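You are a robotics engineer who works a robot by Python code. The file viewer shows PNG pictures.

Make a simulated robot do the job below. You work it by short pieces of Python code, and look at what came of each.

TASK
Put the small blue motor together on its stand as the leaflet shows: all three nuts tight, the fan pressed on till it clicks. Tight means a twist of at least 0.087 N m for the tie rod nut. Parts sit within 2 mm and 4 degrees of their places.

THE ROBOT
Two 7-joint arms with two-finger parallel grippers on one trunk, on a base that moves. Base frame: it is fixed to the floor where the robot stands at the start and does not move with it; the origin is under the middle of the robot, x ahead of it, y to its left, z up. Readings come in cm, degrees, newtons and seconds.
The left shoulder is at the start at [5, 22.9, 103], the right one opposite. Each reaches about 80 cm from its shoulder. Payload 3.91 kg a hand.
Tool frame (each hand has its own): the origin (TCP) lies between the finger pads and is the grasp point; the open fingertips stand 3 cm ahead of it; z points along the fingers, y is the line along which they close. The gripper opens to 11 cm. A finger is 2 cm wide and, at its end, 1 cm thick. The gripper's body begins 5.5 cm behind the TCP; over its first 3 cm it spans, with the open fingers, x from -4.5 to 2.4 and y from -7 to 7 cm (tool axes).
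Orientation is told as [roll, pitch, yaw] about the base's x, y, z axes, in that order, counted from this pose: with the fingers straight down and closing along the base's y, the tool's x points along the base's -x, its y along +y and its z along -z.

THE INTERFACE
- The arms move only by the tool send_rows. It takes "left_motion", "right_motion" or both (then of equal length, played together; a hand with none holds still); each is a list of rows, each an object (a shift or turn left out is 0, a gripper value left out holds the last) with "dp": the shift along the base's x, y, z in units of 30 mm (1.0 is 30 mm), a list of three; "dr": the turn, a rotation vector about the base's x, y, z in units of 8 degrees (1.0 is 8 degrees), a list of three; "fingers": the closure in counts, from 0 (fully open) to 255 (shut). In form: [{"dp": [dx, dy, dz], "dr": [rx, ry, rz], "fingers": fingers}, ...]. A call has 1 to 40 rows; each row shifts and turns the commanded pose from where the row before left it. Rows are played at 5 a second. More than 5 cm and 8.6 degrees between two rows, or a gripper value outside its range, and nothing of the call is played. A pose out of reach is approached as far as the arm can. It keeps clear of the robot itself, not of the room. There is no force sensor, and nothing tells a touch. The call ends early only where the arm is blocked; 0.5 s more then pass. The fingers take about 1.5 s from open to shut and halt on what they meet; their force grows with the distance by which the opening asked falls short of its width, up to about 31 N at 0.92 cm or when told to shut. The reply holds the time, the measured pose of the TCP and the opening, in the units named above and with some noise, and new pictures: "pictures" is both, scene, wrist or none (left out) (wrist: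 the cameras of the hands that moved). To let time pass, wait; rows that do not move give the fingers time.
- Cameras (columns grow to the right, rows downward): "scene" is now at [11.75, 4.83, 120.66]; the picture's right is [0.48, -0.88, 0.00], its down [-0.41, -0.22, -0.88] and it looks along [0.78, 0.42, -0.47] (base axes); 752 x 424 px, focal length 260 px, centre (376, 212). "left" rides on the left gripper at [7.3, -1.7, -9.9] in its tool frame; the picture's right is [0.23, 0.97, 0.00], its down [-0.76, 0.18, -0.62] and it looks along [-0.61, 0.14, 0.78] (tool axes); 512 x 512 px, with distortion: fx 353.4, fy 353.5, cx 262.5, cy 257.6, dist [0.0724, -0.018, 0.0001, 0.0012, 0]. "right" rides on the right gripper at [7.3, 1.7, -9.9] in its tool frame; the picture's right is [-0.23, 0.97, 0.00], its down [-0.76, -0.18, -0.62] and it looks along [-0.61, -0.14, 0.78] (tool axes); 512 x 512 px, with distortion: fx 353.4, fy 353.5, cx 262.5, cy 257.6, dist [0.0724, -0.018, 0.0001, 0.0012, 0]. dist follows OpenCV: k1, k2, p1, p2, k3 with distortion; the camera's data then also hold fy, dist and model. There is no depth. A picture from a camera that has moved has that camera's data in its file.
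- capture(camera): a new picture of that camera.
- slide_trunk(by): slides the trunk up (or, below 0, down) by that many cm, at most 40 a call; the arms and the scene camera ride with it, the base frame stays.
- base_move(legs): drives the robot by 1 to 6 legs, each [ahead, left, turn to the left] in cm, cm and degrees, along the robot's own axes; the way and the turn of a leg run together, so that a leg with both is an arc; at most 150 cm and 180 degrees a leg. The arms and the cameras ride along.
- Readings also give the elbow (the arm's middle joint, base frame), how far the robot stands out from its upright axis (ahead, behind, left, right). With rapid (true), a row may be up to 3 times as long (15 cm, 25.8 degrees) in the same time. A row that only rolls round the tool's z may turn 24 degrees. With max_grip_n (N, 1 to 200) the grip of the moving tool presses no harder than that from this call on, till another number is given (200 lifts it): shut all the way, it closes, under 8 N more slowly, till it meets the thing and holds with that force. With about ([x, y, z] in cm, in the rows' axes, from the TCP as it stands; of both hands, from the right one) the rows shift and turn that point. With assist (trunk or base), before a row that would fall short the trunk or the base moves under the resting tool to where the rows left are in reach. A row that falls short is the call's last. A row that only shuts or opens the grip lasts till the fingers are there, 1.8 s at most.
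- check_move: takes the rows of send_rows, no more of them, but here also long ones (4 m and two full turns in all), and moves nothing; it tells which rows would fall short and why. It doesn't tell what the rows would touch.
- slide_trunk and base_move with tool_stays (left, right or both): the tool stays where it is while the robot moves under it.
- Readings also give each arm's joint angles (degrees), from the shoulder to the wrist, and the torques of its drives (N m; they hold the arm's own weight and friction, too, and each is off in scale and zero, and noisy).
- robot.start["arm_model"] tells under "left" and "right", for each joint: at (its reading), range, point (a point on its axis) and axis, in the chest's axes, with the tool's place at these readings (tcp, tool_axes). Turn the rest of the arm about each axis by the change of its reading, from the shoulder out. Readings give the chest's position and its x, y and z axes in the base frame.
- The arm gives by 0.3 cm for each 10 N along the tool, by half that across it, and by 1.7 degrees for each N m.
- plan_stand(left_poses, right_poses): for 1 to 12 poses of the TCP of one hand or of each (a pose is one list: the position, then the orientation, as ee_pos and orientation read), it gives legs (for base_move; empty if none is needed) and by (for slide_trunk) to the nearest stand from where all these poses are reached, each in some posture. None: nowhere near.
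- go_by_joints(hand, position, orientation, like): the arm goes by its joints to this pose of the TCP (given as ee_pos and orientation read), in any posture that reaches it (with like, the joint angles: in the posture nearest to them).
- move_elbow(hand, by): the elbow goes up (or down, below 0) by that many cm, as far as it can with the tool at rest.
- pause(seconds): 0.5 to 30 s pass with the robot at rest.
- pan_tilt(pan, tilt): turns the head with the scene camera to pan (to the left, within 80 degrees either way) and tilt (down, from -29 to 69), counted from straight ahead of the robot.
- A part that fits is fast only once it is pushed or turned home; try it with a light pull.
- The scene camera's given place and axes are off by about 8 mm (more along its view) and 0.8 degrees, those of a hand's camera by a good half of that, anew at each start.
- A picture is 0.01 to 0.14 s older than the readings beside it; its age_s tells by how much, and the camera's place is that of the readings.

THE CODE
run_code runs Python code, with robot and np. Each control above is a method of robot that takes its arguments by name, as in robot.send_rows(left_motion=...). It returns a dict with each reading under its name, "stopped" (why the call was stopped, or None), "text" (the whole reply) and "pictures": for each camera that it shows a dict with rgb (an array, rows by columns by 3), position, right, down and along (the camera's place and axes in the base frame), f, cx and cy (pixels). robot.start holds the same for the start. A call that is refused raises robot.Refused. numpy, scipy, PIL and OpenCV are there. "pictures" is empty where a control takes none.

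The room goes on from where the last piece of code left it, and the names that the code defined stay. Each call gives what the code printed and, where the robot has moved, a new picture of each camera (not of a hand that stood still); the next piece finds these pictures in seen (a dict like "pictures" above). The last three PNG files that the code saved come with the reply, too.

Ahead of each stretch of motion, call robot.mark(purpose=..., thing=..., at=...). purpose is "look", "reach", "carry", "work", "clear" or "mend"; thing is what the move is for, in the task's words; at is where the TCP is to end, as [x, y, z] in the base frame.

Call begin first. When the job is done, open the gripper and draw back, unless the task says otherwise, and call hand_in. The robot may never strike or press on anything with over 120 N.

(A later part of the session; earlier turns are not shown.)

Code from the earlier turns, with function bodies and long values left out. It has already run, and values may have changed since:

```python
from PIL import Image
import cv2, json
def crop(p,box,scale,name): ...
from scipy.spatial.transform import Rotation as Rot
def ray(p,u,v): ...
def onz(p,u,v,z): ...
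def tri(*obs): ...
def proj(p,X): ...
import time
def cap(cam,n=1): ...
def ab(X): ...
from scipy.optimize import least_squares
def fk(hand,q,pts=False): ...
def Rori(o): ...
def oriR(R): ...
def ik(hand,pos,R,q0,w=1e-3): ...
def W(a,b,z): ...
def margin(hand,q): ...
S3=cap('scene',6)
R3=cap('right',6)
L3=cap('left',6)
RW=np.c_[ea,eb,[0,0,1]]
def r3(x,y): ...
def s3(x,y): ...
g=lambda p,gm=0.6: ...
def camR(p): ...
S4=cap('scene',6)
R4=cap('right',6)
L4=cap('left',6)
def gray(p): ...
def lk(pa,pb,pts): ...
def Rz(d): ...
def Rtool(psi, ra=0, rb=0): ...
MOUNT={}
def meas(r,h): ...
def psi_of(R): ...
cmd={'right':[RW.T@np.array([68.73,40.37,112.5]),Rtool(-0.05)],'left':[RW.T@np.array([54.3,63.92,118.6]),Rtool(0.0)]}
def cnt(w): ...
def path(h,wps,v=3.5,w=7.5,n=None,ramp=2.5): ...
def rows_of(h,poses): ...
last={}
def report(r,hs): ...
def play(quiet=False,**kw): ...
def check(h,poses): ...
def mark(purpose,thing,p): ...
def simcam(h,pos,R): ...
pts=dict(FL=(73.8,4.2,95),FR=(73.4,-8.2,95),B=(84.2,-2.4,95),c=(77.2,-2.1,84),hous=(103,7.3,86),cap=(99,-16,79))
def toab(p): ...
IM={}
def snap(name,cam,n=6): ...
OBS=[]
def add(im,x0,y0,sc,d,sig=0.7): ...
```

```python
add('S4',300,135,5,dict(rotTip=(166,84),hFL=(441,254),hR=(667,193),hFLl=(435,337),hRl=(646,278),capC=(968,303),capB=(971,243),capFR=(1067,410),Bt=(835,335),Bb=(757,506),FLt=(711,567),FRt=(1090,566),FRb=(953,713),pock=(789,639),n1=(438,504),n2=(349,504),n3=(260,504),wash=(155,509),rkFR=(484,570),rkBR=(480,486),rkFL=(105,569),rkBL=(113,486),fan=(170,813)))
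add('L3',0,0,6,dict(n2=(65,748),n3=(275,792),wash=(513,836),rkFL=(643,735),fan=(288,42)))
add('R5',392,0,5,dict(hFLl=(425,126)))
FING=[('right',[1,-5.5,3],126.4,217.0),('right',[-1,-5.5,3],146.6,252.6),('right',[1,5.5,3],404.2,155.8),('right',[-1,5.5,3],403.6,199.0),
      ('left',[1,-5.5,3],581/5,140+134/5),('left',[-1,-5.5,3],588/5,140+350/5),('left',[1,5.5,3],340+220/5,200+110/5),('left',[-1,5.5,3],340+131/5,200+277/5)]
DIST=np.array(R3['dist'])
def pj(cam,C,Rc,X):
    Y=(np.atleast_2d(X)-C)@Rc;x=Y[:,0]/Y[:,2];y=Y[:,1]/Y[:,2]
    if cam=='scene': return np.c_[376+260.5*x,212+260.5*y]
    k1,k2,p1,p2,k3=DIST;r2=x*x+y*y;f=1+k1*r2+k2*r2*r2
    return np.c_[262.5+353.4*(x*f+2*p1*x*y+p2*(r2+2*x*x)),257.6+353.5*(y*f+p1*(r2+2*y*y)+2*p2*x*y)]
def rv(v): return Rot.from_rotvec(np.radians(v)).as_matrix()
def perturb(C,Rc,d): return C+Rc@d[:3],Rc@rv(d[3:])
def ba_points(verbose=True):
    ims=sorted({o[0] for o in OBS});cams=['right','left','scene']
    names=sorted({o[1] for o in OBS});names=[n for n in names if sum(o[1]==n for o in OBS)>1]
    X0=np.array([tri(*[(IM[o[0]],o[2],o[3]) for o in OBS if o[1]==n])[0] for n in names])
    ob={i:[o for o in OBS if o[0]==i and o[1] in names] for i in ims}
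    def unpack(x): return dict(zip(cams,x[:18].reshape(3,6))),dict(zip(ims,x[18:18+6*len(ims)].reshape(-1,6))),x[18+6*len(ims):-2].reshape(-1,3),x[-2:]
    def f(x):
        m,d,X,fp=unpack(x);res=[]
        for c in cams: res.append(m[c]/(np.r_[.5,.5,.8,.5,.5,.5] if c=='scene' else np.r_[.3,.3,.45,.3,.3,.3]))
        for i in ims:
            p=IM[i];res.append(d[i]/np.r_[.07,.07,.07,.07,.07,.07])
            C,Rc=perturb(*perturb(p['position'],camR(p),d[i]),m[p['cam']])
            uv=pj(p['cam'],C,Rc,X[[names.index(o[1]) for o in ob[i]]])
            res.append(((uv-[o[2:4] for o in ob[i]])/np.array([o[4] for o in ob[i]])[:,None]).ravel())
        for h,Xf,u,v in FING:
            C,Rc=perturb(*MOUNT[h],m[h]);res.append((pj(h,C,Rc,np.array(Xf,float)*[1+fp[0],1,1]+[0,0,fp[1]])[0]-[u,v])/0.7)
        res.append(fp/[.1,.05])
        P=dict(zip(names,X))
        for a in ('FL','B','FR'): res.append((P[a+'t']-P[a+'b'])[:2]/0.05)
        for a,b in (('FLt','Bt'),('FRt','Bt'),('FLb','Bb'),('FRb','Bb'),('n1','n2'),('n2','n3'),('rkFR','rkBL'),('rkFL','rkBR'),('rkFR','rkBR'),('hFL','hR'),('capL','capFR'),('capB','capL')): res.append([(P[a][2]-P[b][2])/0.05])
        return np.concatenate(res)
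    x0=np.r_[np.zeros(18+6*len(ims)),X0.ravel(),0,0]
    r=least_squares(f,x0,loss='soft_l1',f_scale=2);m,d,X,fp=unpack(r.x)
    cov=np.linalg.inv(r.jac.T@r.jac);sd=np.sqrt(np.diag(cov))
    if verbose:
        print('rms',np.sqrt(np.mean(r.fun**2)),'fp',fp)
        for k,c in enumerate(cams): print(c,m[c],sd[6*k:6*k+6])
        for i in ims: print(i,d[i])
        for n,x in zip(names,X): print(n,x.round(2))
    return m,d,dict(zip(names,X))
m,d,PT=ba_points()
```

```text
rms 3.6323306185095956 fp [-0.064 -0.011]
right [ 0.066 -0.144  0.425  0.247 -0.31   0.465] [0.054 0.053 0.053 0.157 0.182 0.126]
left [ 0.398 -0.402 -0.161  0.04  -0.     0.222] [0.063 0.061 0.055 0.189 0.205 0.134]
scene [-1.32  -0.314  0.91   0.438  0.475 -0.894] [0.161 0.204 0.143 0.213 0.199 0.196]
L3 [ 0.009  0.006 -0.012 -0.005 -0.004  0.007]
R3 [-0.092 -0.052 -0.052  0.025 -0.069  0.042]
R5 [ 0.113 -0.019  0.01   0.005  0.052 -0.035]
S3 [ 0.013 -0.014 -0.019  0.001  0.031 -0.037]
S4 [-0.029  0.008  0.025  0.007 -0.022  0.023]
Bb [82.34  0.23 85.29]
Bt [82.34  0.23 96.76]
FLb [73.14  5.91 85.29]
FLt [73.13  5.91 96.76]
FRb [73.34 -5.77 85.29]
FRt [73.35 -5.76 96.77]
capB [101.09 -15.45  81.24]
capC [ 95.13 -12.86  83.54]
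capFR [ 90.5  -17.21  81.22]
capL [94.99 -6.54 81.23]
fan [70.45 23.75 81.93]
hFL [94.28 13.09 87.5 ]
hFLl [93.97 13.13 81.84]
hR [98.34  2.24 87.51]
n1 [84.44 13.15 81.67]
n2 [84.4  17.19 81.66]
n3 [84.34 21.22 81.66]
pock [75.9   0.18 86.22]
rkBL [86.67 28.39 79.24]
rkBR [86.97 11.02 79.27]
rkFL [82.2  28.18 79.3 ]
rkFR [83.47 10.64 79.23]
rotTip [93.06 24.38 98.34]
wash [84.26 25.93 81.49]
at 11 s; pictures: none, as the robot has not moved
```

```python
OBS=[(o[0],'rkBR',*o[2:]) if o[:2]==('R5','rkFR') else o for o in OBS]
m,d,PT=ba_points()
def campose(i):
    p=IM[i];return perturb(*perturb(p['position'],camR(p),d.get(i,np.zeros(6))),m[p['cam']])
for o in OBS:
    if o[1] in PT:
        e=pj(IM[o[0]]['cam'],*campose(o[0]),PT[o[1]])[0]-o[2:4]
        if np.linalg.norm(e)>0.9: print(o[:2],e.round(1))
for h,Xf,u,v in FING: print(h,Xf,pj(h,*perturb(*MOUNT[h],m[h]),np.array(Xf,float)*[.94,1,1])[0]-[u,v])
```

```text
rms 0.5153219198545375 fp [-0.065 -0.01 ]
right [ 0.019 -0.093  0.429  0.446 -0.155  0.503] [0.051 0.053 0.053 0.157 0.172 0.125]
left [ 0.436 -0.384 -0.159  0.112 -0.128  0.212] [0.064 0.062 0.055 0.191 0.207 0.134]
scene [-1.289 -0.33   0.73   0.448  0.235 -0.626] [0.159 0.202 0.143 0.211 0.193 0.185]
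L3 [-0.003 -0.002 -0.017  0.001 -0.015  0.006]
R3 [-0.072 -0.033 -0.082  0.051 -0.044  0.009]
R5 [ 0.122 -0.036  0.034 -0.01   0.042  0.005]
S3 [-0.015 -0.012 -0.015  0.008  0.003 -0.009]
S4 [-0.001  0.006  0.02   0.     0.002 -0.002]
Bb [82.37  0.26 85.12]
Bt [82.37  0.25 96.69]
FLb [73.14  5.94 85.12]
FLt [73.13  5.93 96.7 ]
FRb [73.34 -5.74 85.11]
FRt [73.34 -5.75 96.69]
capB [101.26 -15.49  80.97]
capC [ 95.27 -12.89  83.29]
capFR [ 90.58 -17.22  80.96]
capL [95.16 -6.56 80.96]
fan [70.28 23.89 82.44]
hFL [94.1  13.24 87.66]
hFLl [94.03 13.24 81.76]
hR [98.11  2.46 87.67]
n1 [84.17 13.37 82.12]
n2 [84.13 17.35 82.12]
n3 [84.07 21.34 82.12]
pock [75.91  0.23 86.09]
rkBL [86.17 28.39 80.17]
rkBR [86.44 11.37 80.17]
rkFL [81.83 28.24 80.17]
rkFR [82.11 11.32 80.17]
rotTip [92.69 24.42 98.69]
wash [83.98 26.02 82.01]
('S3', 'Bb') [-1.2  0.5]
('S3', 'capL') [ 1.2 -0.3]
('R5', 'Bb') [0.4 0.8]
right [1, -5.5, 3] [ 0.196 -0.144]
right [-1, -5.5, 3] [ 0.123 -0.199]
right [1, 5.5, 3] [-0.216 -0.69 ]
right [-1, 5.5, 3] [-0.224  0.934]
left [1, -5.5, 3] [0.015 0.381]
left [-1, -5.5, 3] [ 0.2  -0.84]
left [1, 5.5, 3] [ 0.041 -0.385]
left [-1, 5.5, 3] [-0.115  0.176]
at 11 s; pictures: none, as the robot has not moved
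```

```python
def simcam(h,pos,R):
    c,Rc=perturb(*MOUNT[h],m[h]);Rw=R@Rc;d_=dict(R3);d_.update(position=np.array(pos,float)+R@c,right=Rw[:,0],down=Rw[:,1],along=Rw[:,2]);return d_
def show_pred(h,pos,R,pts):
    c=simcam(h,pos,R);print({n:tuple(proj(c,x)[0].round().astype(int).tolist()) for n,x in pts.items()})
pp=dict(hFL=PT['hFL'],hR=PT['hR'],hB=(104.6,11,87.7),hBl=(104.6,11,81.8),hFLl=PT['hFLl'],cap=PT['capC'],Bt=PT['Bt'])
show_pred('right',(98,8.5,101),Rtool(-88),pp)
mark('reach','housing',(101.5,5.5,86))
play(right=path('right',[((98,8.5,101),Rtool(-88))]))
snap('R6','right')
crop(IM['R6'],(130,0,430,340),3.5,'a.png')
```

```text
{'hFL': (176, 53), 'hR': (280, 207), 'hB': (369, 54), 'hBl': (349, 39), 'hFLl': (191, 38), 'cap': (277, 310), 'Bt': (40, 356)}
right ab [ 97.9    8.69 101.01] ori [ -0.3   0.1 -88. ] err [-0.1   0.19  0.01] [0.1 0.3 0. ] open 10.99 
   q [91.3, 14.5, -90.6, 66.2, -88.5, 90.5, -40.5] tq [17.6, 0.11, 5.16, -0.47, 0.0, 0.13, 0.1] elbow [ 78. -14. 120.]
t 13.1 stopped None chest [ 42.5  15.2 119.2]
at 13 s; pictures: scene, right, a.png
```

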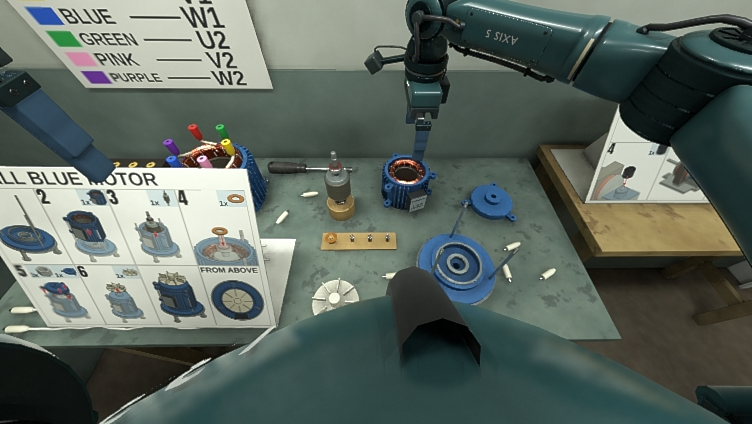

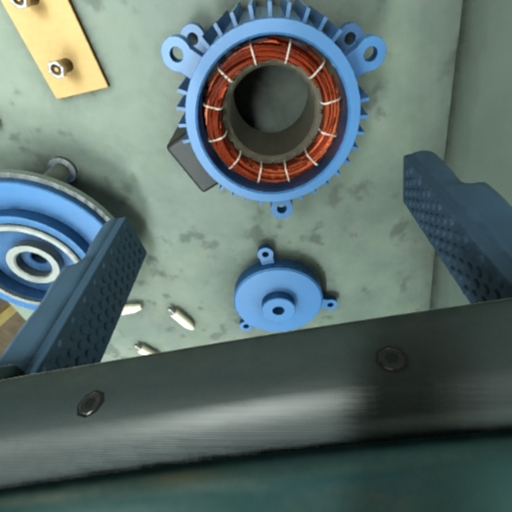

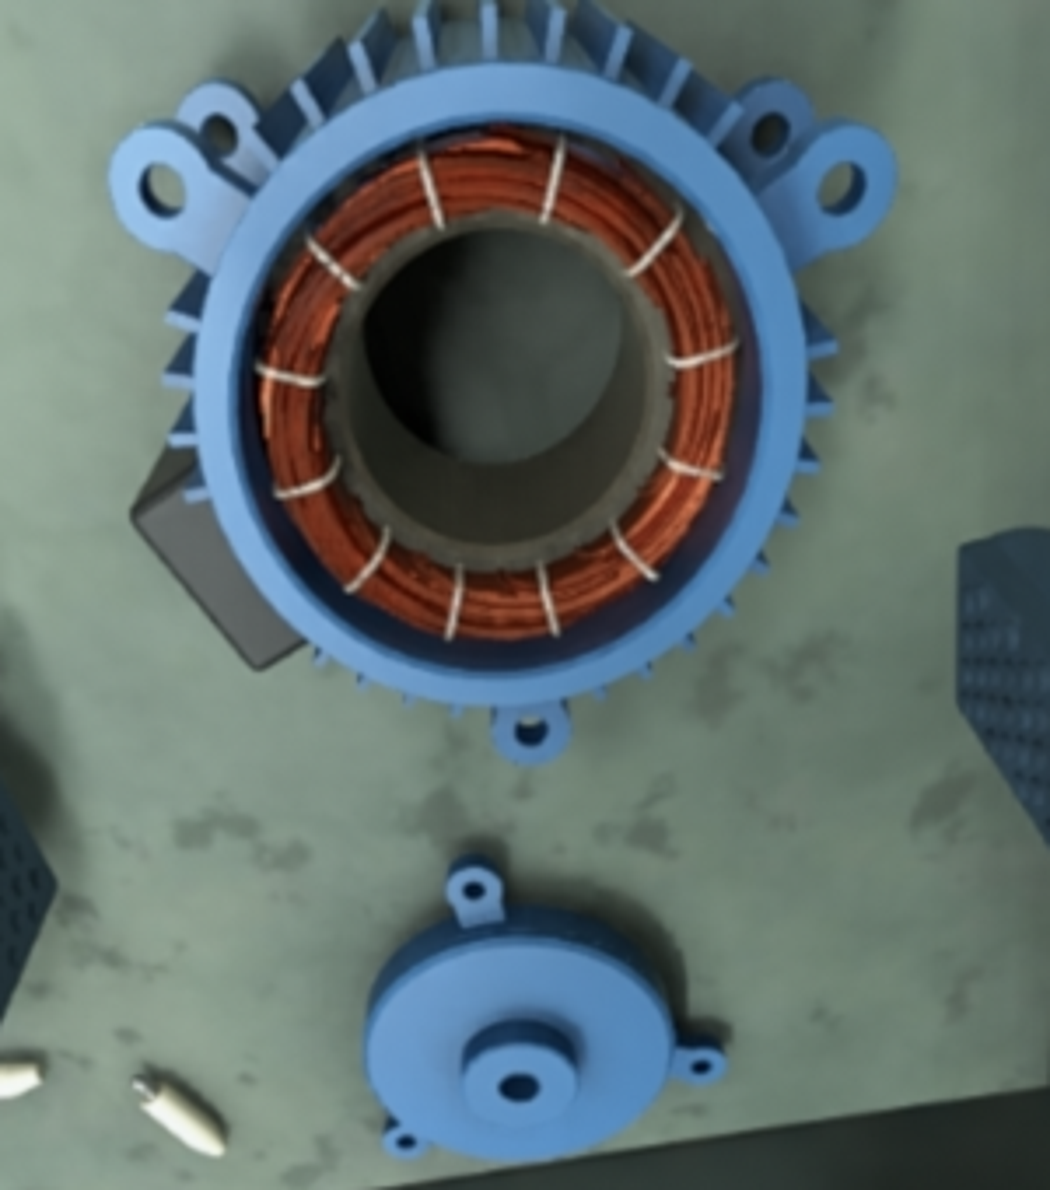

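```python
add('R6',130,0,3.5,dict(hFL=(162,189),hFLl=(218,133),hB=(842,186),hBl=(771,133),hR=(531,731),capL=(474,890),capB=(702,1066),capFR=(406,1141),capC=(518,1087)))
add('R6',0,0,1,dict(n1=(58,69.3),rkFR=(57,99),rkBR=(108.5,86),pock=(33,262)),1.2)
m,d,PT=ba_points()
def cam_of(i):
    C,Rc=campose(i);q=dict(IM[i]);q.update(position=C,right=Rc[:,0],down=Rc[:,1],along=Rc[:,2]);return q
def circ3(a,b,c):
    A=2*np.array([b-a,c-a])[:,:2];B=np.array([b[:2]@b[:2]-a[:2]@a[:2],c[:2]@c[:2]-a[:2]@a[:2]]);o=np.linalg.solve(A,B)
    return o,np.linalg.norm(a[:2]-o),[round(float(np.degrees(np.arctan2(*(x[:2]-o)[::-1]))),2) for x in (a,b,c)]
print('rods',circ3(PT['Bt'],PT['FLt'],PT['FRt']));print('hous',circ3(PT['hB'],PT['hFL'],PT['hR']));print('cap',circ3(PT['capB'],PT['capL'],PT['capFR']))
def fitc(i,x0,y0,sc,pts,c):
    q=cam_of(i)
    def f(x): return [np.linalg.norm(onz(q,x0+u/sc,y0+v/sc,x[0])[:2]-c)-x[1] for u,v in pts]
    r=least_squares(f,[86,3]);return r.x.round(3),r.fun.round(2)
hc=circ3(PT['hB'],PT['hFL'],PT['hR'])[0];sc_=circ3(PT['Bt'],PT['FLt'],PT['FRt'])[0];cc=circ3(PT['capB'],PT['capL'],PT['capFR'])[0]
print('rim out',fitc('R6',130,0,3.5,[(500,61),(196,380),(807,380),(510,707)],hc))
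print('rim in',fitc('R6',130,0,3.5,[(500,122),(239,390),(765,390),(505,671)],hc))
print('bore top',fitc('R6',130,0,3.5,[(500,226),(350,380),(647,380),(500,541)],hc))
print('bore bottom',fitc('R6',130,0,3.5,[(364,320),(622,320),(492,464)],hc))
print('spigot out',fitc('R5',60,0,3.5,[(510,260),(333,440),(713,470),(540,648)],sc_))
print('spigot in',fitc('R5',60,0,3.5,[(510,287),(353,440),(694,470),(540,632)],sc_))
print('pock out',fitc('R5',60,0,3.5,[(525,371),(440,455),(617,465),(533,553)],sc_))
print('pock in',fitc('R5',60,0,3.5,[(525,400),(469,460),(590,465),(530,527)],sc_))
print('hole',fitc('R5',60,0,3.5,[(532,421),(503,452),(561,452),(533,483)],sc_))
print('flange',fitc('R5',60,0,3.5,[(490,85),(220,360),(830,430),(560,718)],sc_))
print('seat',fitc('R5',60,0,3.5,[(510,223),(308,440),(740,460),(540,664)],sc_))
print('cap top',fitc('R6',130,0,3.5,[(520,938),(365,1055),(674,1045),(520,1160)],cc))
print('cap boss',fitc('R6',130,0,3.5,[(520,1042),(462,1087),(577,1085),(520,1129)],cc))
```

```text
rms 0.5143821758693732 fp [-0.064 -0.01 ]
right [ 0.019 -0.099  0.427  0.422 -0.149  0.491] [0.043 0.049 0.053 0.136 0.139 0.119]
left [ 0.434 -0.385 -0.159  0.106 -0.12   0.206] [0.054 0.061 0.055 0.188 0.175 0.132]
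scene [-1.303 -0.322  0.74   0.469  0.251 -0.621] [0.156 0.185 0.139 0.196 0.172 0.16 ]
L3 [-0.006 -0.002 -0.014  0.001 -0.016  0.005]
R3 [-0.071 -0.039 -0.083  0.049 -0.048  0.013]
R5 [ 0.122 -0.04   0.013 -0.003  0.048  0.006]
R6 [ 0.01   0.004  0.013 -0.004  0.002 -0.008]
S3 [-0.014 -0.014 -0.015  0.01   0.003 -0.008]
S4 [-0.002  0.008  0.02  -0.001  0.002 -0.002]
Bb [82.37  0.27 85.14]
Bt [82.37  0.26 96.7 ]
FLb [73.14  5.95 85.14]
FLt [73.13  5.94 96.71]
FRb [73.34 -5.73 85.13]
FRt [73.34 -5.73 96.7 ]
capB [101.26 -15.48  80.99]
capC [ 95.33 -12.94  83.22]
capFR [ 90.59 -17.22  80.97]
capL [95.19 -6.58 80.98]
fan [70.29 23.89 82.44]
hB [104.62  11.11  87.7 ]
hFL [94.06 13.26 87.69]
hFLl [94.05 13.27 81.74]
hR [98.17  2.41 87.68]
n1 [84.22 13.32 82.07]
n2 [84.16 17.34 82.08]
n3 [84.1  21.34 82.08]
pock [75.91  0.25 86.08]
rkBL [86.13 28.37 80.26]
rkBR [86.41 11.39 80.25]
rkFL [81.81 28.23 80.25]
rkFR [82.07 11.32 80.26]
rotTip [92.68 24.42 98.71]
wash [83.99 26.01 82.01]
rods (array([75.934,  0.152]), np.float64(6.432318033786889), [1.0, 115.86, -113.83])
hous (array([98.649,  8.797]), np.float64(6.399967914657684), [21.15, 135.8, -94.33])
cap (array([ 95.376, -12.97 ]), np.float64(6.39735355472073), [-23.1, 91.7, -138.43])
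rim out (array([88.795,  5.166]), array([ 0.03, -0.04, -0.01,  0.02]))
rim in (array([88.664,  4.465]), array([-0.  , -0.03,  0.04, -0.01]))
bore top (array([86.458,  2.745]), array([ 0.  , -0.04,  0.04, -0.  ]))
bore bottom (array([82.033,  2.737]), array([-0.01,  0.01, -0.  ]))
spigot out (array([86.525,  4.449]), array([ 0.02, -0.01, -0.02,  0.01]))
spigot in (array([86.605,  3.975]), array([-0.  , -0.01,  0.01,  0.  ]))
pock out (array([85.977,  2.123]), array([ 0.01, -0.04,  0.01,  0.02]))
pock in (array([85.921,  1.471]), array([ 0.01, -0.06,  0.01,  0.04]))
hole (array([85.016,  0.728]), array([ 0.02, -0.01, -0.02,  0.01]))
flange (array([85.081,  7.329]), array([ 0.02,  0.  , -0.03,  0.01]))
seat (array([86.195,  5.086]), array([ 0.  , -0.  , -0.01,  0.  ]))
cap top (array([81.881,  5.042]), array([ 0.03, -0.06,  0.  ,  0.02]))
cap boss (array([110.507,  29.017]), array([0., 0., 0., 0.]))
at 13 s; pictures: none, as the robot has not moved
```

```python
from scipy.ndimage import map_coordinates, gaussian_filter
M=dict(sx=75.93,sy=0.15,sa=1.0,R=6.4,A=115.0,rodr=0.3,rodz=96.7,spz=86.55,spo=4.45,spi=3.98,pkz=85.95,pko=2.12,pki=1.47,holz=85.0,holr=0.73,flz=85.1,flr=7.33,
 hx=98.65,hy=8.8,ha=20.9,hz=88.75,hro=5.16,hri=4.47,hlu=87.69,hll=81.74,lugr=0.85,lugh=0.36,borez=86.45,borer=2.75,boreb=82.0,
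 cx=95.38,cy=-12.97,ca=-23.3,clz=80.98,ctz=81.9,ctr=5.04,cbz=83.22,cbr=1.9,chr=0.65,clr=0.8,clh=0.36,tz=79.8)
def lugxy(P,pre,k):
    a=np.radians(P[pre+'a']+k*P['A']);return P[pre+'x']+P['R']*np.cos(a),P[pre+'y']+P['R']*np.sin(a)
def circ(x,y,z,r,t): return np.c_[x+r*np.cos(t),y+r*np.sin(t),np.full(len(t),z)]
PR={}
def defc(name,pre,z,r): PR[name]=lambda P,t,C:circ(P[pre+'x'],P[pre+'y'],P[z],P[r],np.radians(t))
defc('spo','s','spz','spo');defc('spi','s','spz','spi');defc('pko','s','pkz','pko');defc('pki','s','pkz','pki');defc('hol','s','holz','holr');defc('fl','s','flz','flr')
defc('hro','h','hz','hro');defc('hri','h','hz','hri');defc('bore','h','borez','borer');defc('boreb','h','boreb','borer')
defc('ct','c','ctz','ctr');defc('cb','c','cbz','cbr');defc('ch','c','cbz','chr')
def deflug(name,pre,k,z,r): PR[name]=lambda P,t,C:circ(*lugxy(P,pre,k),P[z],P[r],np.radians(t+P[pre+'a']+k*P['A']))
def cylsil(x,y,r,z,C,side):
    v=np.array([x-C[0],y-C[1]]);D=np.linalg.norm(v);a=np.arctan2(v[1],v[0])+side*(np.pi/2+np.arcsin(min(r/D,1)))
    return np.c_[np.full(len(z),x+r*np.cos(a)),np.full(len(z),y+r*np.sin(a)),z]
def defrod(name,k,side): PR[name]=lambda P,t,C:cylsil(*lugxy(P,'s',k),P['rodr'],t,C,side)
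for k,nm in ((0,'B'),(1,'L'),(-1,'R')):
    deflug('hu'+nm,'h',k,'hlu','lugh');deflug('hU'+nm,'h',k,'hlu','lugr');deflug('hl'+nm,'h',k,'hll','lugh');deflug('hL'+nm,'h',k,'hll','lugr')
    deflug('cu'+nm,'c',k,'clz','clh');deflug('cU'+nm,'c',k,'clz','clr')
    defrod('rod'+nm+'+',k,1);defrod('rod'+nm+'-',k,-1)
def arc(a,b,n): return np.linspace(a,b,n,endpoint=(b-a)<360)
POSE={i:campose(i) for i in IM}
def overlay(i,items,box,sc,name,P=None,pose=None,edges=None,gam=1.0):
    P=P or M;C,Rc=pose or POSE[i]
    im=Image.fromarray(g(IM[i],gam)).crop(box);im=np.array(im.resize((int(im.width*sc),int(im.height*sc)),Image.BICUBIC))
    for nm,t in items:
        for u,v in pj(IM[i]['cam'],C,Rc,PR[nm](P,t,C)): cv2.circle(im,(int(((u-box[0])*sc-.5)*8),int(((v-box[1])*sc-.5)*8)),10,(255,0,0),-1,cv2.LINE_AA,3)
    for e in edges or []:
        for u,v in e['uv']: cv2.circle(im,(int(((u-box[0])*sc-.5)*8),int(((v-box[1])*sc-.5)*8)),8,(255,255,0),-1,cv2.LINE_AA,3)
    Image.fromarray(im).save(name)
def gripmask(cam,shut=0):
    mk=np.zeros((512,512),np.uint8)
    if cam=='right': polys=[[(0,378),(250,335),(512,295),(512,512),(0,512)],[(0,355),(60,265),(80,258),(108,216),(129,213),(150,252),(102,365),(0,380)],[(400,154),(430,146),(463,178),(512,178),(512,300),(468,306),(400,202)]]
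    else: polys=[[(0,302),(250,335),(512,378),(512,512),(0,512)],[(0,230),(38,192),(62,192),(92,158),(120,164),(121,212),(58,315),(0,305)],[(362,255),(382,218),(405,222),(425,260),(446,268),(512,375),(405,368)]]
    for p in polys: cv2.fillPoly(mk,[np.array(p,np.int32)],1)
    return mk>0
def find_edges(i,nm,t,P=None,pose=None,win=2.0,thr=8,mask=None):
    P=P or M;C,Rc=pose or POSE[i];cam=IM[i]['cam'];t=np.array(t,float)
    uv=pj(cam,C,Rc,PR[nm](P,t,C));tg=pj(cam,C,Rc,PR[nm](P,t+0.01,C))-uv;tg/=np.linalg.norm(tg,axis=1)[:,None];n=np.c_[tg[:,1],-tg[:,0]]
    img=IM[i].setdefault('fl',IM[i]['rgb'].astype(float));H,Wd=img.shape[:2]
    ss=np.arange(-win-1.5,win+1.51,0.125);prof=0
    for o in (-0.7,0,0.7):
        xy=uv[:,None,:]+ss[None,:,None]*n[:,None,:]+o*tg[:,None,:]-0.5
        prof=prof+np.stack([map_coordinates(img[...,c],[xy[...,1],xy[...,0]],order=3,mode='nearest',prefilter=True) for c in range(3)],-1)/3
    gr=np.linalg.norm(prof[:,8:]-prof[:,:-8],axis=2);s2=ss[4:-4]
    if mask is None: mask=IM[i].get('mask',gripmask(cam) if cam!='scene' else np.zeros((H,Wd),bool))
    keep=[];off=[]
    for k in range(len(t)):
        u,v=uv[k]
        if not(3<u<Wd-3 and 3<v<H-3) or mask[int(v),int(u)]: continue
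        G=gr[k];js=[j for j in range(1,len(G)-1) if G[j]>=G[j-1] and G[j]>G[j+1] and abs(s2[j])<=win and G[j]>thr]
        if not js: continue
        j=max(js,key=lambda j:G[j]*np.exp(-0.5*(s2[j]/win)**2))
        lo=j
        while lo>0 and G[lo-1]<=G[lo] and G[lo-1]>0.6*G[j]: lo-=1
        hi=j
        while hi<len(G)-1 and G[hi+1]<=G[hi] and G[hi+1]>0.6*G[j]: hi+=1
        w=G[lo:hi+1]-0.6*G[j];keep.append(k);off.append((w*s2[lo:hi+1]).sum()/w.sum())
    keep=np.array(keep,int);off=np.array(off)
    return dict(im=i,nm=nm,t=t[keep],n=n[keep],uv=uv[keep]+off[:,None]*n[keep] if len(keep) else np.zeros((0,2)),off=off)
full=lambda n:arc(0,360,n)
ITEMS={}
rods=lambda ks,z0=87,z1=95:[('rod'+k+sd,np.linspace(z0,z1,14)) for k in ks for sd in '+-']
standc=[('spo',full(60)),('spi',full(60)),('pko',full(36)),('pki',full(30))]
capc=[('ch',full(14))]+[('cu'+k,full(10)) for k in 'BLR']
ITEMS['R5']=standc+rods('BLR')+capc+[('hro',arc(150,290,20)),('hlL',full(12))]
ITEMS['R3']=standc+rods('BL')+[('cuR',full(10)),('hro',full(60)),('huL',full(10)),('huR',full(10)),('hlL',full(10))]
ITEMS['R4']=ITEMS['R3']
ITEMS['R6']=[('hro',full(90)),('hri',full(80))]+[('hu'+k,full(16)) for k in 'BLR']+[('hU'+k,arc(-80,80,10)) for k in 'BLR']+[('hlL',full(12)),('hlB',full(12))]+capc+[('pko',full(30)),('pki',full(24)),('spo',full(60)),('spi',full(60))]
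E={i:[find_edges(i,*it) for it in its] for i,its in ITEMS.items()}
overlay('R6',ITEMS['R6'],(150,0,400,340),4,'a.png',edges=E['R6'])
overlay('R5',ITEMS['R5'],(110,10,400,310),4,'b.png',edges=E['R5'])
```

```text
at 13 s; pictures: a.png, b.png
```

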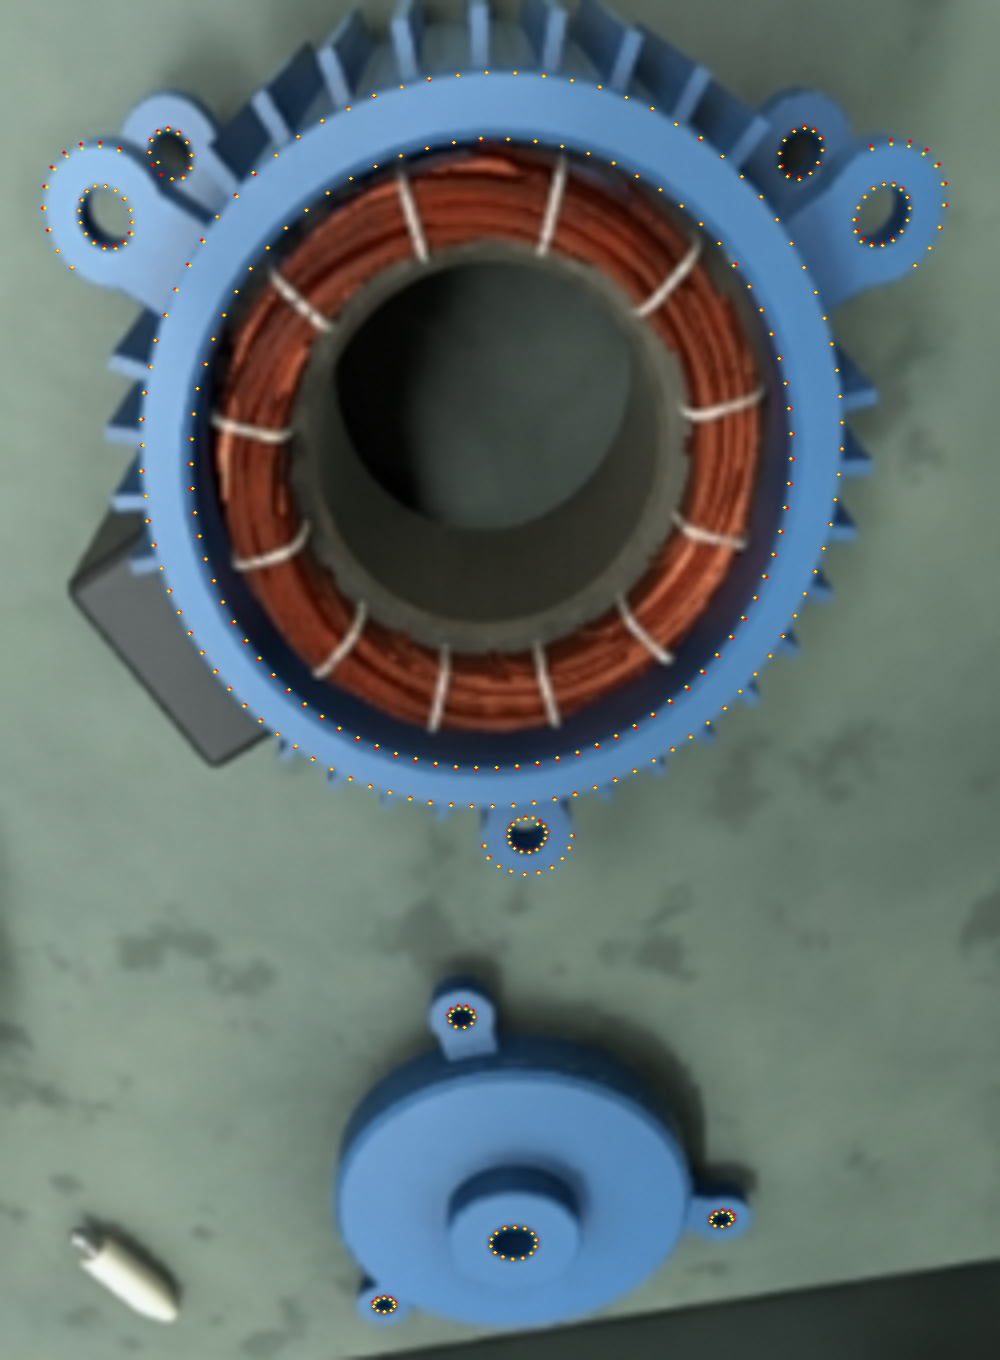

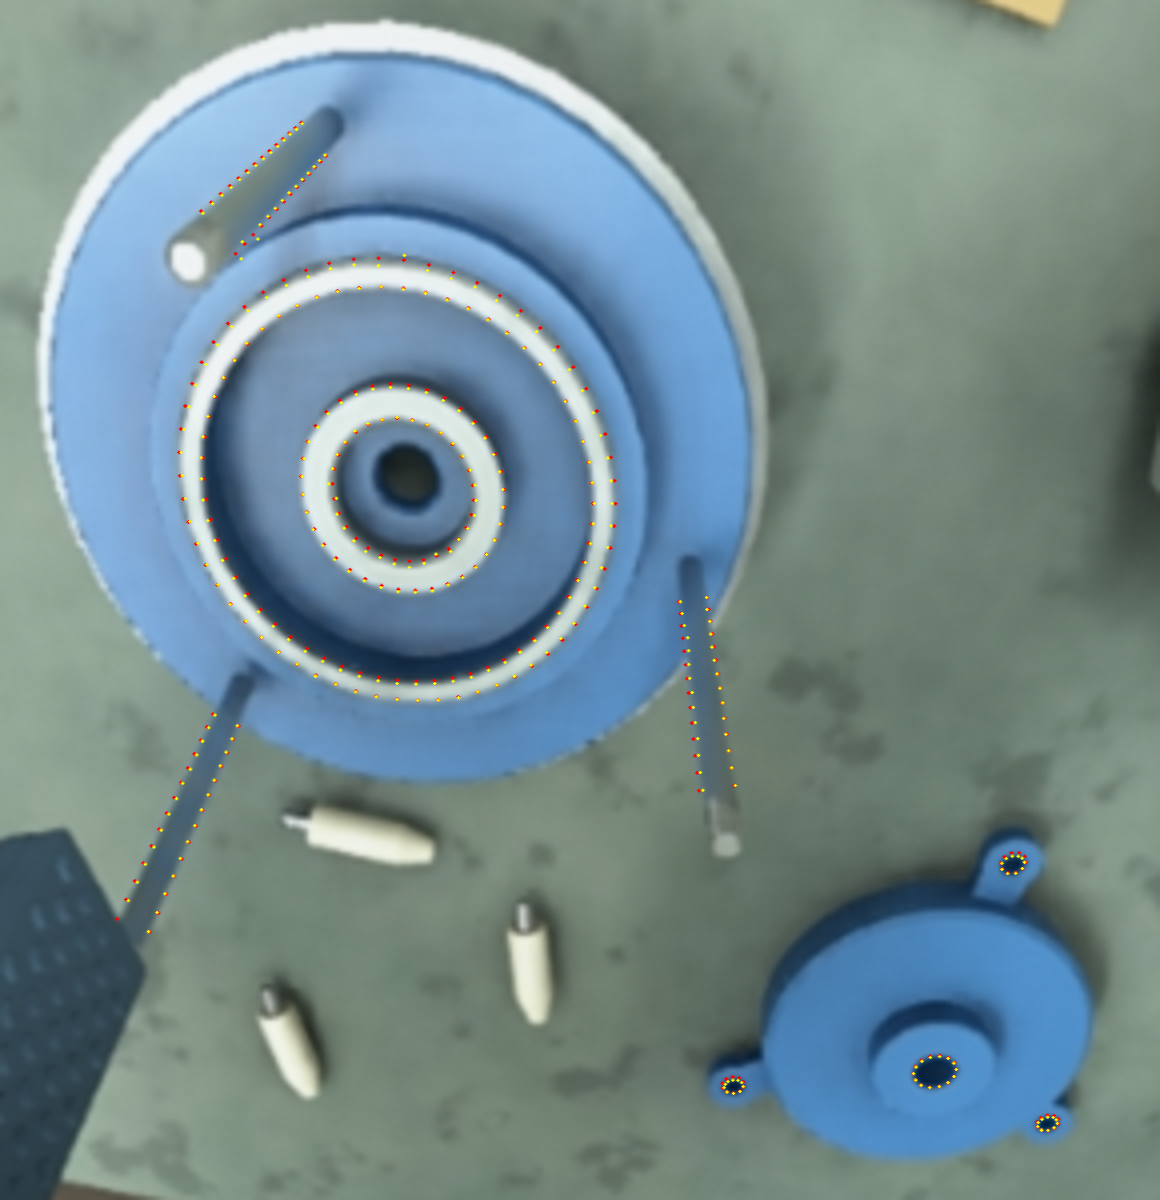

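```python
RES=0.05;A0,A1,B0,B1=60,118,-32,40
ga,gb=np.meshgrid(np.arange(A0,A1,RES),np.arange(B0,B1,RES),indexing='ij')
def ortho(i,pose=None,tz=None):
    C,Rc=pose or POSE[i];cam=IM[i]['cam'];X=np.c_[ga.ravel(),gb.ravel(),np.full(ga.size,tz or M['tz'])]
    Y=(X-C)@Rc;ok=(Y[:,2]>1)&(np.hypot(Y[:,0],Y[:,1])<(1.25 if cam!='scene' else 2)*Y[:,2])
    uv=pj(cam,C,Rc,X)-0.5;uv[~ok]=-99
    mu,mv=[uv[:,k].reshape(ga.shape).astype(np.float32) for k in (0,1)]
    rgb=IM[i]['rgb'].astype(np.float32);sm=cv2.GaussianBlur(rgb,(0,0),0.8)
    r_,g_,b_=sm[...,0],sm[...,1],sm[...,2]
    tab=(g_>r_*1.03)&(g_>b_*0.98)&(g_<r_*1.45)&(g_>45)&(g_<215)&(g_<b_*1.3)
    if cam!='scene': tab&=~IM[i].get('mask',gripmask(cam))
    tab=cv2.erode(tab.astype(np.uint8),np.ones((7,7)),borderValue=0)
    o=cv2.remap(np.log(rgb[...,1]+5),mu,mv,cv2.INTER_CUBIC);v=cv2.remap(tab,mu,mv,cv2.INTER_NEAREST)>0
    vf=v.astype(np.float32);bl=lambda s_:cv2.GaussianBlur(o*vf,(0,0),s_)/(cv2.GaussianBlur(vf,(0,0),s_)+1e-6)
    return (bl(2.0)-bl(10))*vf,v
HP=24
def match(oa,ob,ia,ja,rad=8):
    (A,va),(B,vb)=oa,ob
    if not va[ia-HP:ia+HP+1,ja-HP:ja+HP+1].all() or vb[ia-HP-2:ia+HP+3,ja-HP-2:ja+HP+3].mean()<1: return None
    cc=cv2.matchTemplate(B[ia-HP-rad:ia+HP+rad+1,ja-HP-rad:ja+HP+rad+1],A[ia-HP:ia+HP+1,ja-HP:ja+HP+1],cv2.TM_CCOEFF_NORMED)
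    y,x=np.unravel_index(cc.argmax(),cc.shape)
    if cc[y,x]<0.8 or min(x,y)<1 or max(x,y)>2*rad-1: return None
    q=cc[y-1:y+2,x-1:x+2].astype(float);gr=np.array([q[2,1]-q[0,1],q[1,2]-q[1,0]])/2
    Hs=np.array([[q[2,1]+q[0,1]-2*q[1,1],(q[2,2]+q[0,0]-q[0,2]-q[2,0])/4],[0,q[1,2]+q[1,0]-2*q[1,1]]]);Hs[1,0]=Hs[0,1]
    if np.linalg.eigvalsh(-Hs)[0]<0.008: return None
    dd=-np.linalg.solve(Hs,gr);return (np.array([y-rad,x-rad])+dd)*RES,cc[y,x]
OR={i:ortho(i) for i in ('R3','R5','R6','L3','S3')}
vis=np.concatenate([np.clip(128+OR[i][0][::-1,::-1]*1200,0,255)[::3,::3] for i in ('R3','R5','R6')],1).astype(np.uint8);Image.fromarray(vis).save('a.png')
TP={};TOBS=[]
def add_tiepoints(ref,mind=2.2):
    A,va=OR[ref];e=cv2.cornerMinEigenVal(A,2*HP-15,3);okm=cv2.erode(va.astype(np.uint8),np.ones((2*HP+3,2*HP+3)),borderValue=0)>0
    okm[:HP+32]=okm[-HP-32:]=False;okm[:,:HP+32]=okm[:,-HP-32:]=False
    e=e*okm;n=0
    for k,(rf,a,b) in TP.items(): e[np.hypot(ga-a,gb-b)<mind]=0
    while e.max()>1.2e-6:
        ia,ja=np.unravel_index(e.argmax(),e.shape);a,b=ga[ia,ja],gb[ia,ja];e[np.hypot(ga-a,gb-b)<mind]=0
        k='t%d'%len(TP);TP[k]=(ref,a,b);n+=1
        TOBS.append((ref,k,*pj(IM[ref]['cam'],*ORP[ref],[a,b,ORZ[ref]])[0],0.25))
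    return n
def match_image(i,rad=8):
    global TOBS
    n=0
    for k,(rf,a,b) in TP.items():
        if rf==i: continue
        TOBS=[o for o in TOBS if o[:2]!=(i,k)]
        rr=match(OR[rf],OR[i],int(round((a-A0)/RES)),int(round((b-B0)/RES)),rad)
        if rr is not None:
            TOBS.append((i,k,*pj(IM[i]['cam'],*ORP[i],[a+rr[0][0],b+rr[0][1],ORZ[i]])[0],0.25));n+=1
    return n
ORP={i:POSE[i] for i in OR};ORZ={i:M['tz'] for i in OR}
print([add_tiepoints(i) for i in ('R6','R5','R3')],[match_image(i) for i in OR])
```

```text
[92, 51, 112] [9, 21, 0, 10, 51]
at 13 s; pictures: a.png
```

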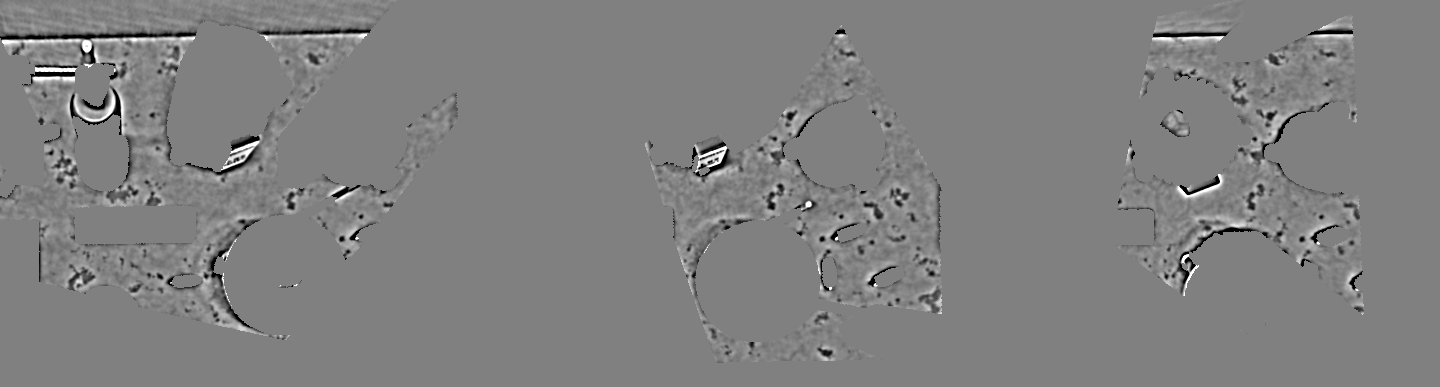

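```python
KM=np.array([[353.4,0,262.5],[0,353.5,257.6],[0,0,1]])
def normxy(cam,uv):
    uv=np.array(uv,float).reshape(-1,2)
    if cam=='scene': return np.c_[(uv-[376,212])/260.5,np.ones(len(uv))]
    x=cv2.undistortPointsIter(uv.reshape(-1,1,2),KM,DIST,None,None,(3,30,1e-9)).reshape(-1,2);return np.c_[x,np.ones(len(x))]
def backz(cam,C,Rc,uv,z):
    D=normxy(cam,uv)@Rc.T;return C+D*((z-C[2])/D[:,2])[:,None]
def ba_full(ims,free,ptnames,verbose=True,esig=0.3):
    global m,d,M,PT
    cams=['right','left','scene']
    ob={i:[o for o in OBS if o[0]==i and o[1] in ptnames] for i in ims}
    ref={o[1]:o for o in TOBS if TP[o[1]][0]==o[0]};pairs={}
    for o in TOBS:
        rf=TP[o[1]][0]
        if o[0]!=rf and o[0] in ims and rf in ims: pairs.setdefault((rf,o[0]),[]).append((ref[o[1]][2:4],o[2:4]))
    pairs={k:(normxy(IM[k[0]]['cam'],[x[0] for x in v]),np.array([x[1] for x in v])) for k,v in pairs.items()}
    n1=18+6*len(ims);n2=n1+len(free)
    def unpack(x):
        P=dict(M);P.update(zip(free,x[n1:n2]))
        return dict(zip(cams,x[:18].reshape(3,6))),dict(zip(ims,x[18:n1].reshape(-1,6))),P,dict(zip(ptnames,x[n2:].reshape(-1,3)))
    def f(x,lab=None):
        mm,dd,P,X=unpack(x);res=[]
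        def put(l,v):
            res.append(np.ravel(v))
            if lab is not None: lab.append((l,np.ravel(v)))
        for c in cams: put('m',mm[c]/(np.r_[.6,.6,.8,.5,.5,.5] if c=='scene' else np.r_[.3,.3,.45,.3,.3,.3]))
        put('prior',[(P[k]-M0[k])/2.0 for k in free])
        ps={}
        for i in ims:
            p=IM[i];put('d'+i,dd[i]/0.07);ps[i]=C,Rc=perturb(*perturb(p['position'],p.setdefault('Rc',camR(p)),dd[i]),mm[p['cam']])
            if ob[i]: put('pt'+i,(pj(p['cam'],C,Rc,[X[o[1]] for o in ob[i]])-[o[2:4] for o in ob[i]])/np.array([o[4]*0.8 for o in ob[i]])[:,None])
            es=[e for e in E.get(i,[]) if len(e['t'])]
            if es:
                uv=pj(p['cam'],C,Rc,np.concatenate([PR[e['nm']](P,e['t'],C) for e in es]))
                rr=((uv-np.concatenate([e['uv'] for e in es]))*np.concatenate([e['n'] for e in es])).sum(1)/esig
                put('e'+i,rr)
        for (a,b),(xa,ub) in pairs.items():
            C,Rc=ps[a];D=xa@Rc.T;put('t'+a+b,(pj(IM[b]['cam'],*ps[b],C+D*((P['tz']-C[2])/D[:,2])[:,None])-ub)/0.25)
        for h,Xf,u,v in FING: put('f',(pj(h,*perturb(*MOUNT[h],mm[h]),np.array(Xf,float)*[.94,1,1])[0]-[u,v])/0.5)
        for nm,k in (('Bt',0),('FLt',1),('FRt',-1)):
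            if nm in X: put('c',(X[nm]-np.r_[lugxy(P,'s',k),P['rodz']])/0.01)
        return np.concatenate(res)
    x0=np.r_[np.concatenate([m[c] for c in cams]),np.concatenate([d.get(i,np.zeros(6)) for i in ims]),[M[k] for k in free],np.ravel([PT[n] for n in ptnames])]
    r=least_squares(f,x0,loss='cauchy',f_scale=1.5,max_nfev=25,x_scale='jac')
    m,dd,M,X=unpack(r.x);d.update(dd);PT.update(X)
    for i in ims: POSE[i]=campose(i)
    if verbose:
        sd=np.sqrt(np.diag(np.linalg.pinv(r.jac.T@r.jac)));lab=[];f(r.x,lab)
        print(' '.join(f"{l}:{np.median(abs(v))*1.48:.1f}({len(v)})" for l,v in lab if l[0] in 'etp'))
        for k,c in enumerate(cams): print(c,m[c],sd[6*k:6*k+6])
        for i in ims: print(i,d[i])
        print(', '.join(f"{k}={M[k]:.3f}±{sd[n1+j]:.3f}" for j,k in enumerate(free)))
        print({n:PT[n].round(2).tolist() for n in ptnames})
M0=dict(M)
free='sx sy sa R A rodr rodz spz spo spi pkz pko pki hx hy ha hz hro hri hlu hll lugr lugh cx cy ca clz cbz chr clh tz'.split()
ptn='Bt FLt FRt fan n1 n2 n3 rkBL rkBR rkFL rkFR rotTip wash'.split()
ims=['R3','R5','R6','L3','S3','S4']
t0=time.time()
for it in range(2):
    E={i:[find_edges(i,*x) for x in ITEMS[i]] for i in ims if i in ITEMS}
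    ba_full(ims,free,ptn,verbose=it==1)
    OR={i:ortho(i) for i in ('R3','R5','R6','L3','S3')};ORP={i:POSE[i] for i in OR};ORZ={i:M['tz'] for i in OR};TP={};TOBS=[]
    print([add_tiepoints(i) for i in ('R6','R5','R3')],[match_image(i) for i in OR])
print(time.time()-t0)
```

```text
[90, 52, 111] [9, 20, 0, 11, 54]
prior:0.0(31) ptR3:0.4(22) eR3:0.6(335) ptR5:0.4(6) eR5:0.4(339) ptR6:0.3(6) eR6:0.9(401) ptL3:0.3(10) ptS3:0.4(26) ptS4:0.4(26) tR6R3:0.6(16) tR5R3:5.2(2) tR6R5:0.9(40) tR3L3:0.4(22) tR6S3:0.4(22) tR5S3:0.5(38) tR3S3:0.4(48)
right [-0.023 -0.079  0.437  0.549 -0.007  0.479] [0.023 0.018 0.026 0.05  0.079 0.087]
left [ 0.452 -0.385 -0.151  0.133 -0.184  0.231] [0.039 0.05  0.03  0.164 0.125 0.126]
scene [-1.28  -0.325  0.797  0.438  0.22  -0.755] [0.111 0.103 0.104 0.075 0.099 0.11 ]
R3 [-0.164 -0.031 -0.122  0.036 -0.008  0.004]
R5 [ 0.083 -0.046  0.036 -0.02   0.034  0.041]
R6 [ 0.023  0.004 -0.041  0.02  -0.019 -0.025]
L3 [-0.01  -0.014 -0.007  0.006 -0.02   0.012]
S3 [-0.004 -0.02  -0.01   0.01   0.011 -0.007]
S4 [-0.002  0.016  0.014 -0.004 -0.007  0.   ]
sx=75.922±0.066, sy=0.188±0.081, sa=1.038±0.113, R=6.397±0.017, A=114.965±0.031, rodr=0.270±0.002, rodz=96.753±0.080, spz=86.698±0.091, spo=4.369±0.011, spi=3.985±0.010, pkz=86.101±0.092, pko=2.097±0.006, pki=1.492±0.006, hx=98.673±0.067, hy=8.841±0.073, ha=20.970±0.113, hz=88.669±0.087, hro=5.192±0.014, hri=4.470±0.012, hlu=87.711±0.089, hll=81.693±0.103, lugr=0.828±0.005, lugh=0.361±0.003, cx=95.435±0.078, cy=-13.007±0.112, ca=-23.244±0.128, clz=80.884±0.104, cbz=83.096±0.100, chr=0.636±0.008, clh=0.313±0.005, tz=79.727±0.105
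{'Bt': [82.32, 0.3, 96.75], 'FLt': [73.11, 5.94, 96.75], 'FRt': [73.33, -5.66, 96.75], 'fan': [70.25, 23.85, 82.43], 'n1': [84.2, 13.34, 81.99], 'n2': [84.05, 17.35, 82.19], 'n3': [83.99, 21.34, 82.17], 'rkBL': [86.06, 28.38, 80.23], 'rkBR': [86.4, 11.43, 80.19], 'rkFL': [81.72, 28.22, 80.28], 'rkFR': [82.05, 11.33, 80.24], 'rotTip': [92.69, 24.42, 98.64], 'wash': [83.9, 26.01, 82.05]}
[90, 51, 114] [8, 19, 0, 10, 54]
81.34640169143677
at 13 s; pictures: none, as the robot has not moved
```

```python
C,Rc=POSE['R6']
for z in (87.6,88.0):
    X=backz('right',C,Rc,np.array([(835,347),(832,408),(819,467),(798,522),(767,570),(730,612),(692,646),(648,674),(602,695)])/3.5+[130,0],z)[:,:2]-[M['hx'],M['hy']]
    print(np.hypot(*X.T).round(2),(np.degrees(np.arctan2(X[:,1],X[:,0]))-M['ha']).round(1))
def tool_of(i,pose=None):
    C,Rc=pose or POSE[i];c,Rm=perturb(*MOUNT[IM[i]['cam']],m[IM[i]['cam']]);R=Rc@Rm.T;return C-R@c,R
for i in ('R5','R6'):
    T,R=tool_of(i);print(i,T-IM[i]['cmd'][0],Rot.from_matrix(R@IM[i]['cmd'][1].T).as_rotvec(degrees=True))
```

```text
[5.89 5.93 5.96 6.01 5.99 5.98 5.99 5.99 6.  ] [ -21.7  -31.5  -41.4  -51.2  -61.1  -71.1  -80.5  -90.4 -100.2]
[5.8  5.82 5.83 5.86 5.82 5.79 5.79 5.78 5.78] [-20.5 -30.3 -40.2 -50.2 -60.1 -70.2 -79.8 -89.8 -99.8]
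R5 [ 0.036  0.165 -0.025] [ 0.313 -0.008 -0.114]
R6 [0.03  0.1   0.013] [ 0.053  0.232 -0.05 ]
at 13 s; pictures: none, as the robot has not moved
```

```python
cmd['right'][0]=cmd['right'][0]+[0.03,0.12,0]
al=np.radians(M['ha']-55);Gh=np.array([M['hx']+4.17*np.cos(al),M['hy']+4.17*np.sin(al),85.9]);psiH=M['ha']-55-90
print(Gh,psiH)
mark('reach','housing',Gh)
play(right=path('right',[(Gh+[0,0,7.5],Rtool(psiH),cnt(5.8))]))
snap('R7','right')
crop(IM['R7'],(0,0,512,380),2.4,'a.png')
```

```text
[102.129   6.508  85.9  ] -124.03028041696868
right ab [101.97   6.58  93.5 ] ori [   0.1    0.2 -124.2] err [-0.16  0.08  0.1 ] [ 0.1 -0.2 -0.2] open 5.74 
   q [84.3, 10.1, -93.0, 50.5, -91.9, 83.2, -15.3] tq [17.85, 0.05, 4.77, 0.06, 0.02, -0.03, 0.1] elbow [ 78. -11. 116.]
t 15.0 stopped None chest [ 42.5  15.1 119.2]
at 15 s; pictures: scene, right, a.png
```

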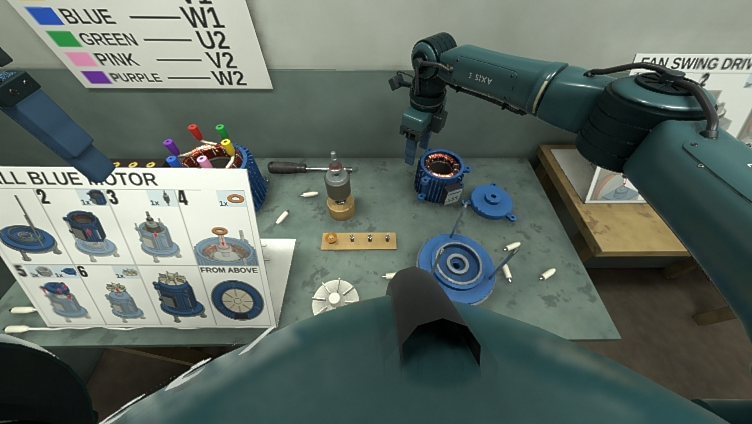

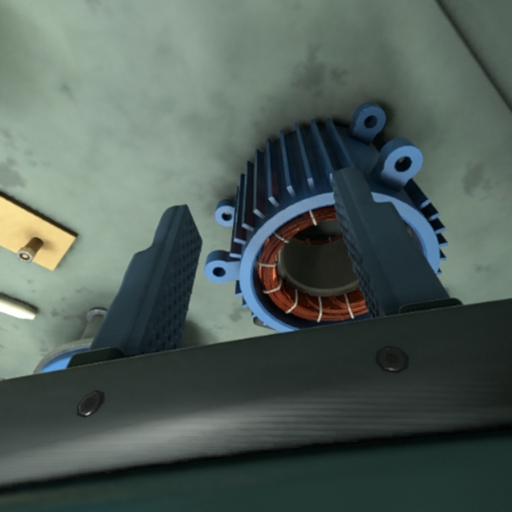

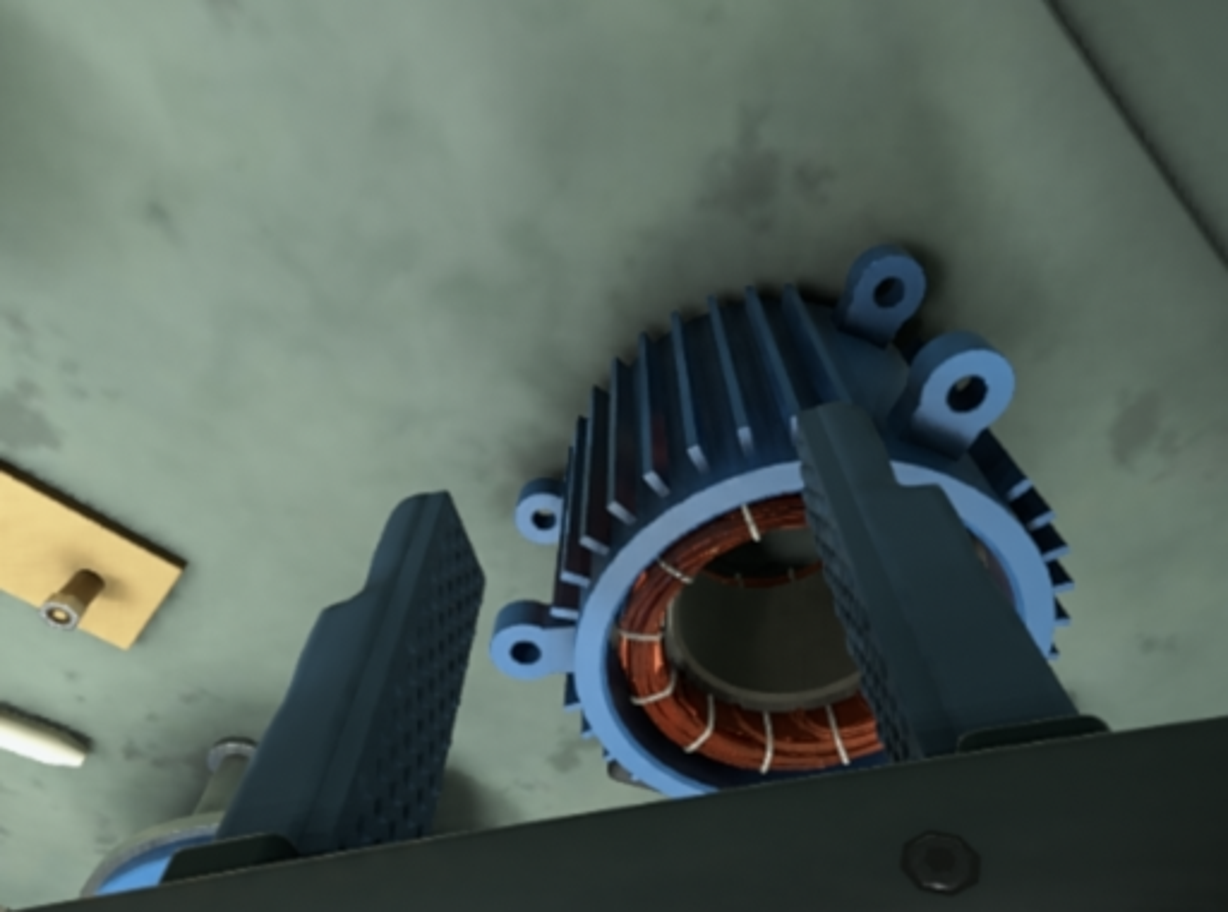

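```python
snap('S7','scene')
POSE['R7']=campose('R7');POSE['S7']=campose('S7')
C,Rc=POSE['R7']
U=backz('right',C,Rc,np.array([(965,393),(524,652)])/2.4,M['hlu']);Lw=backz('right',C,Rc,np.array([(889,291),(545,517)])/2.4,M['hll'])
print(U,Lw,np.linalg.norm(U[0]-U[1]))
print('rack',backz('right',C,Rc,np.array([(186,567),(129,648)])/2.4,80.22),'n1',backz('right',C,Rc,np.array([(60,615)])/2.4,82.1))
a=np.array(Image.fromarray(IM['S4']['rgb']).crop((260,130,580,330)).resize((960,600),Image.BICUBIC));b=np.array(Image.fromarray(IM['S7']['rgb']).crop((260,130,580,330)).resize((960,600),Image.BICUBIC))
Image.fromarray(np.concatenate([a,b],0)).save('a.png')
p2=cap('right',2);print(np.abs(p2['rgb'].astype(float)-IM['R7']['rgb']).mean())
```

```text
[[106.814   2.472  87.711]
 [ 96.38    4.695  87.711]] [[106.851   2.427  81.693]
 [ 96.427   4.662  81.693]] 10.6676756497531
rack [[86.628 11.394 80.22 ]
 [82.23  11.32  80.22 ]] n1 [[84.257 13.334 82.1  ]]
1.4969876607259114
at 15 s; pictures: a.png
```

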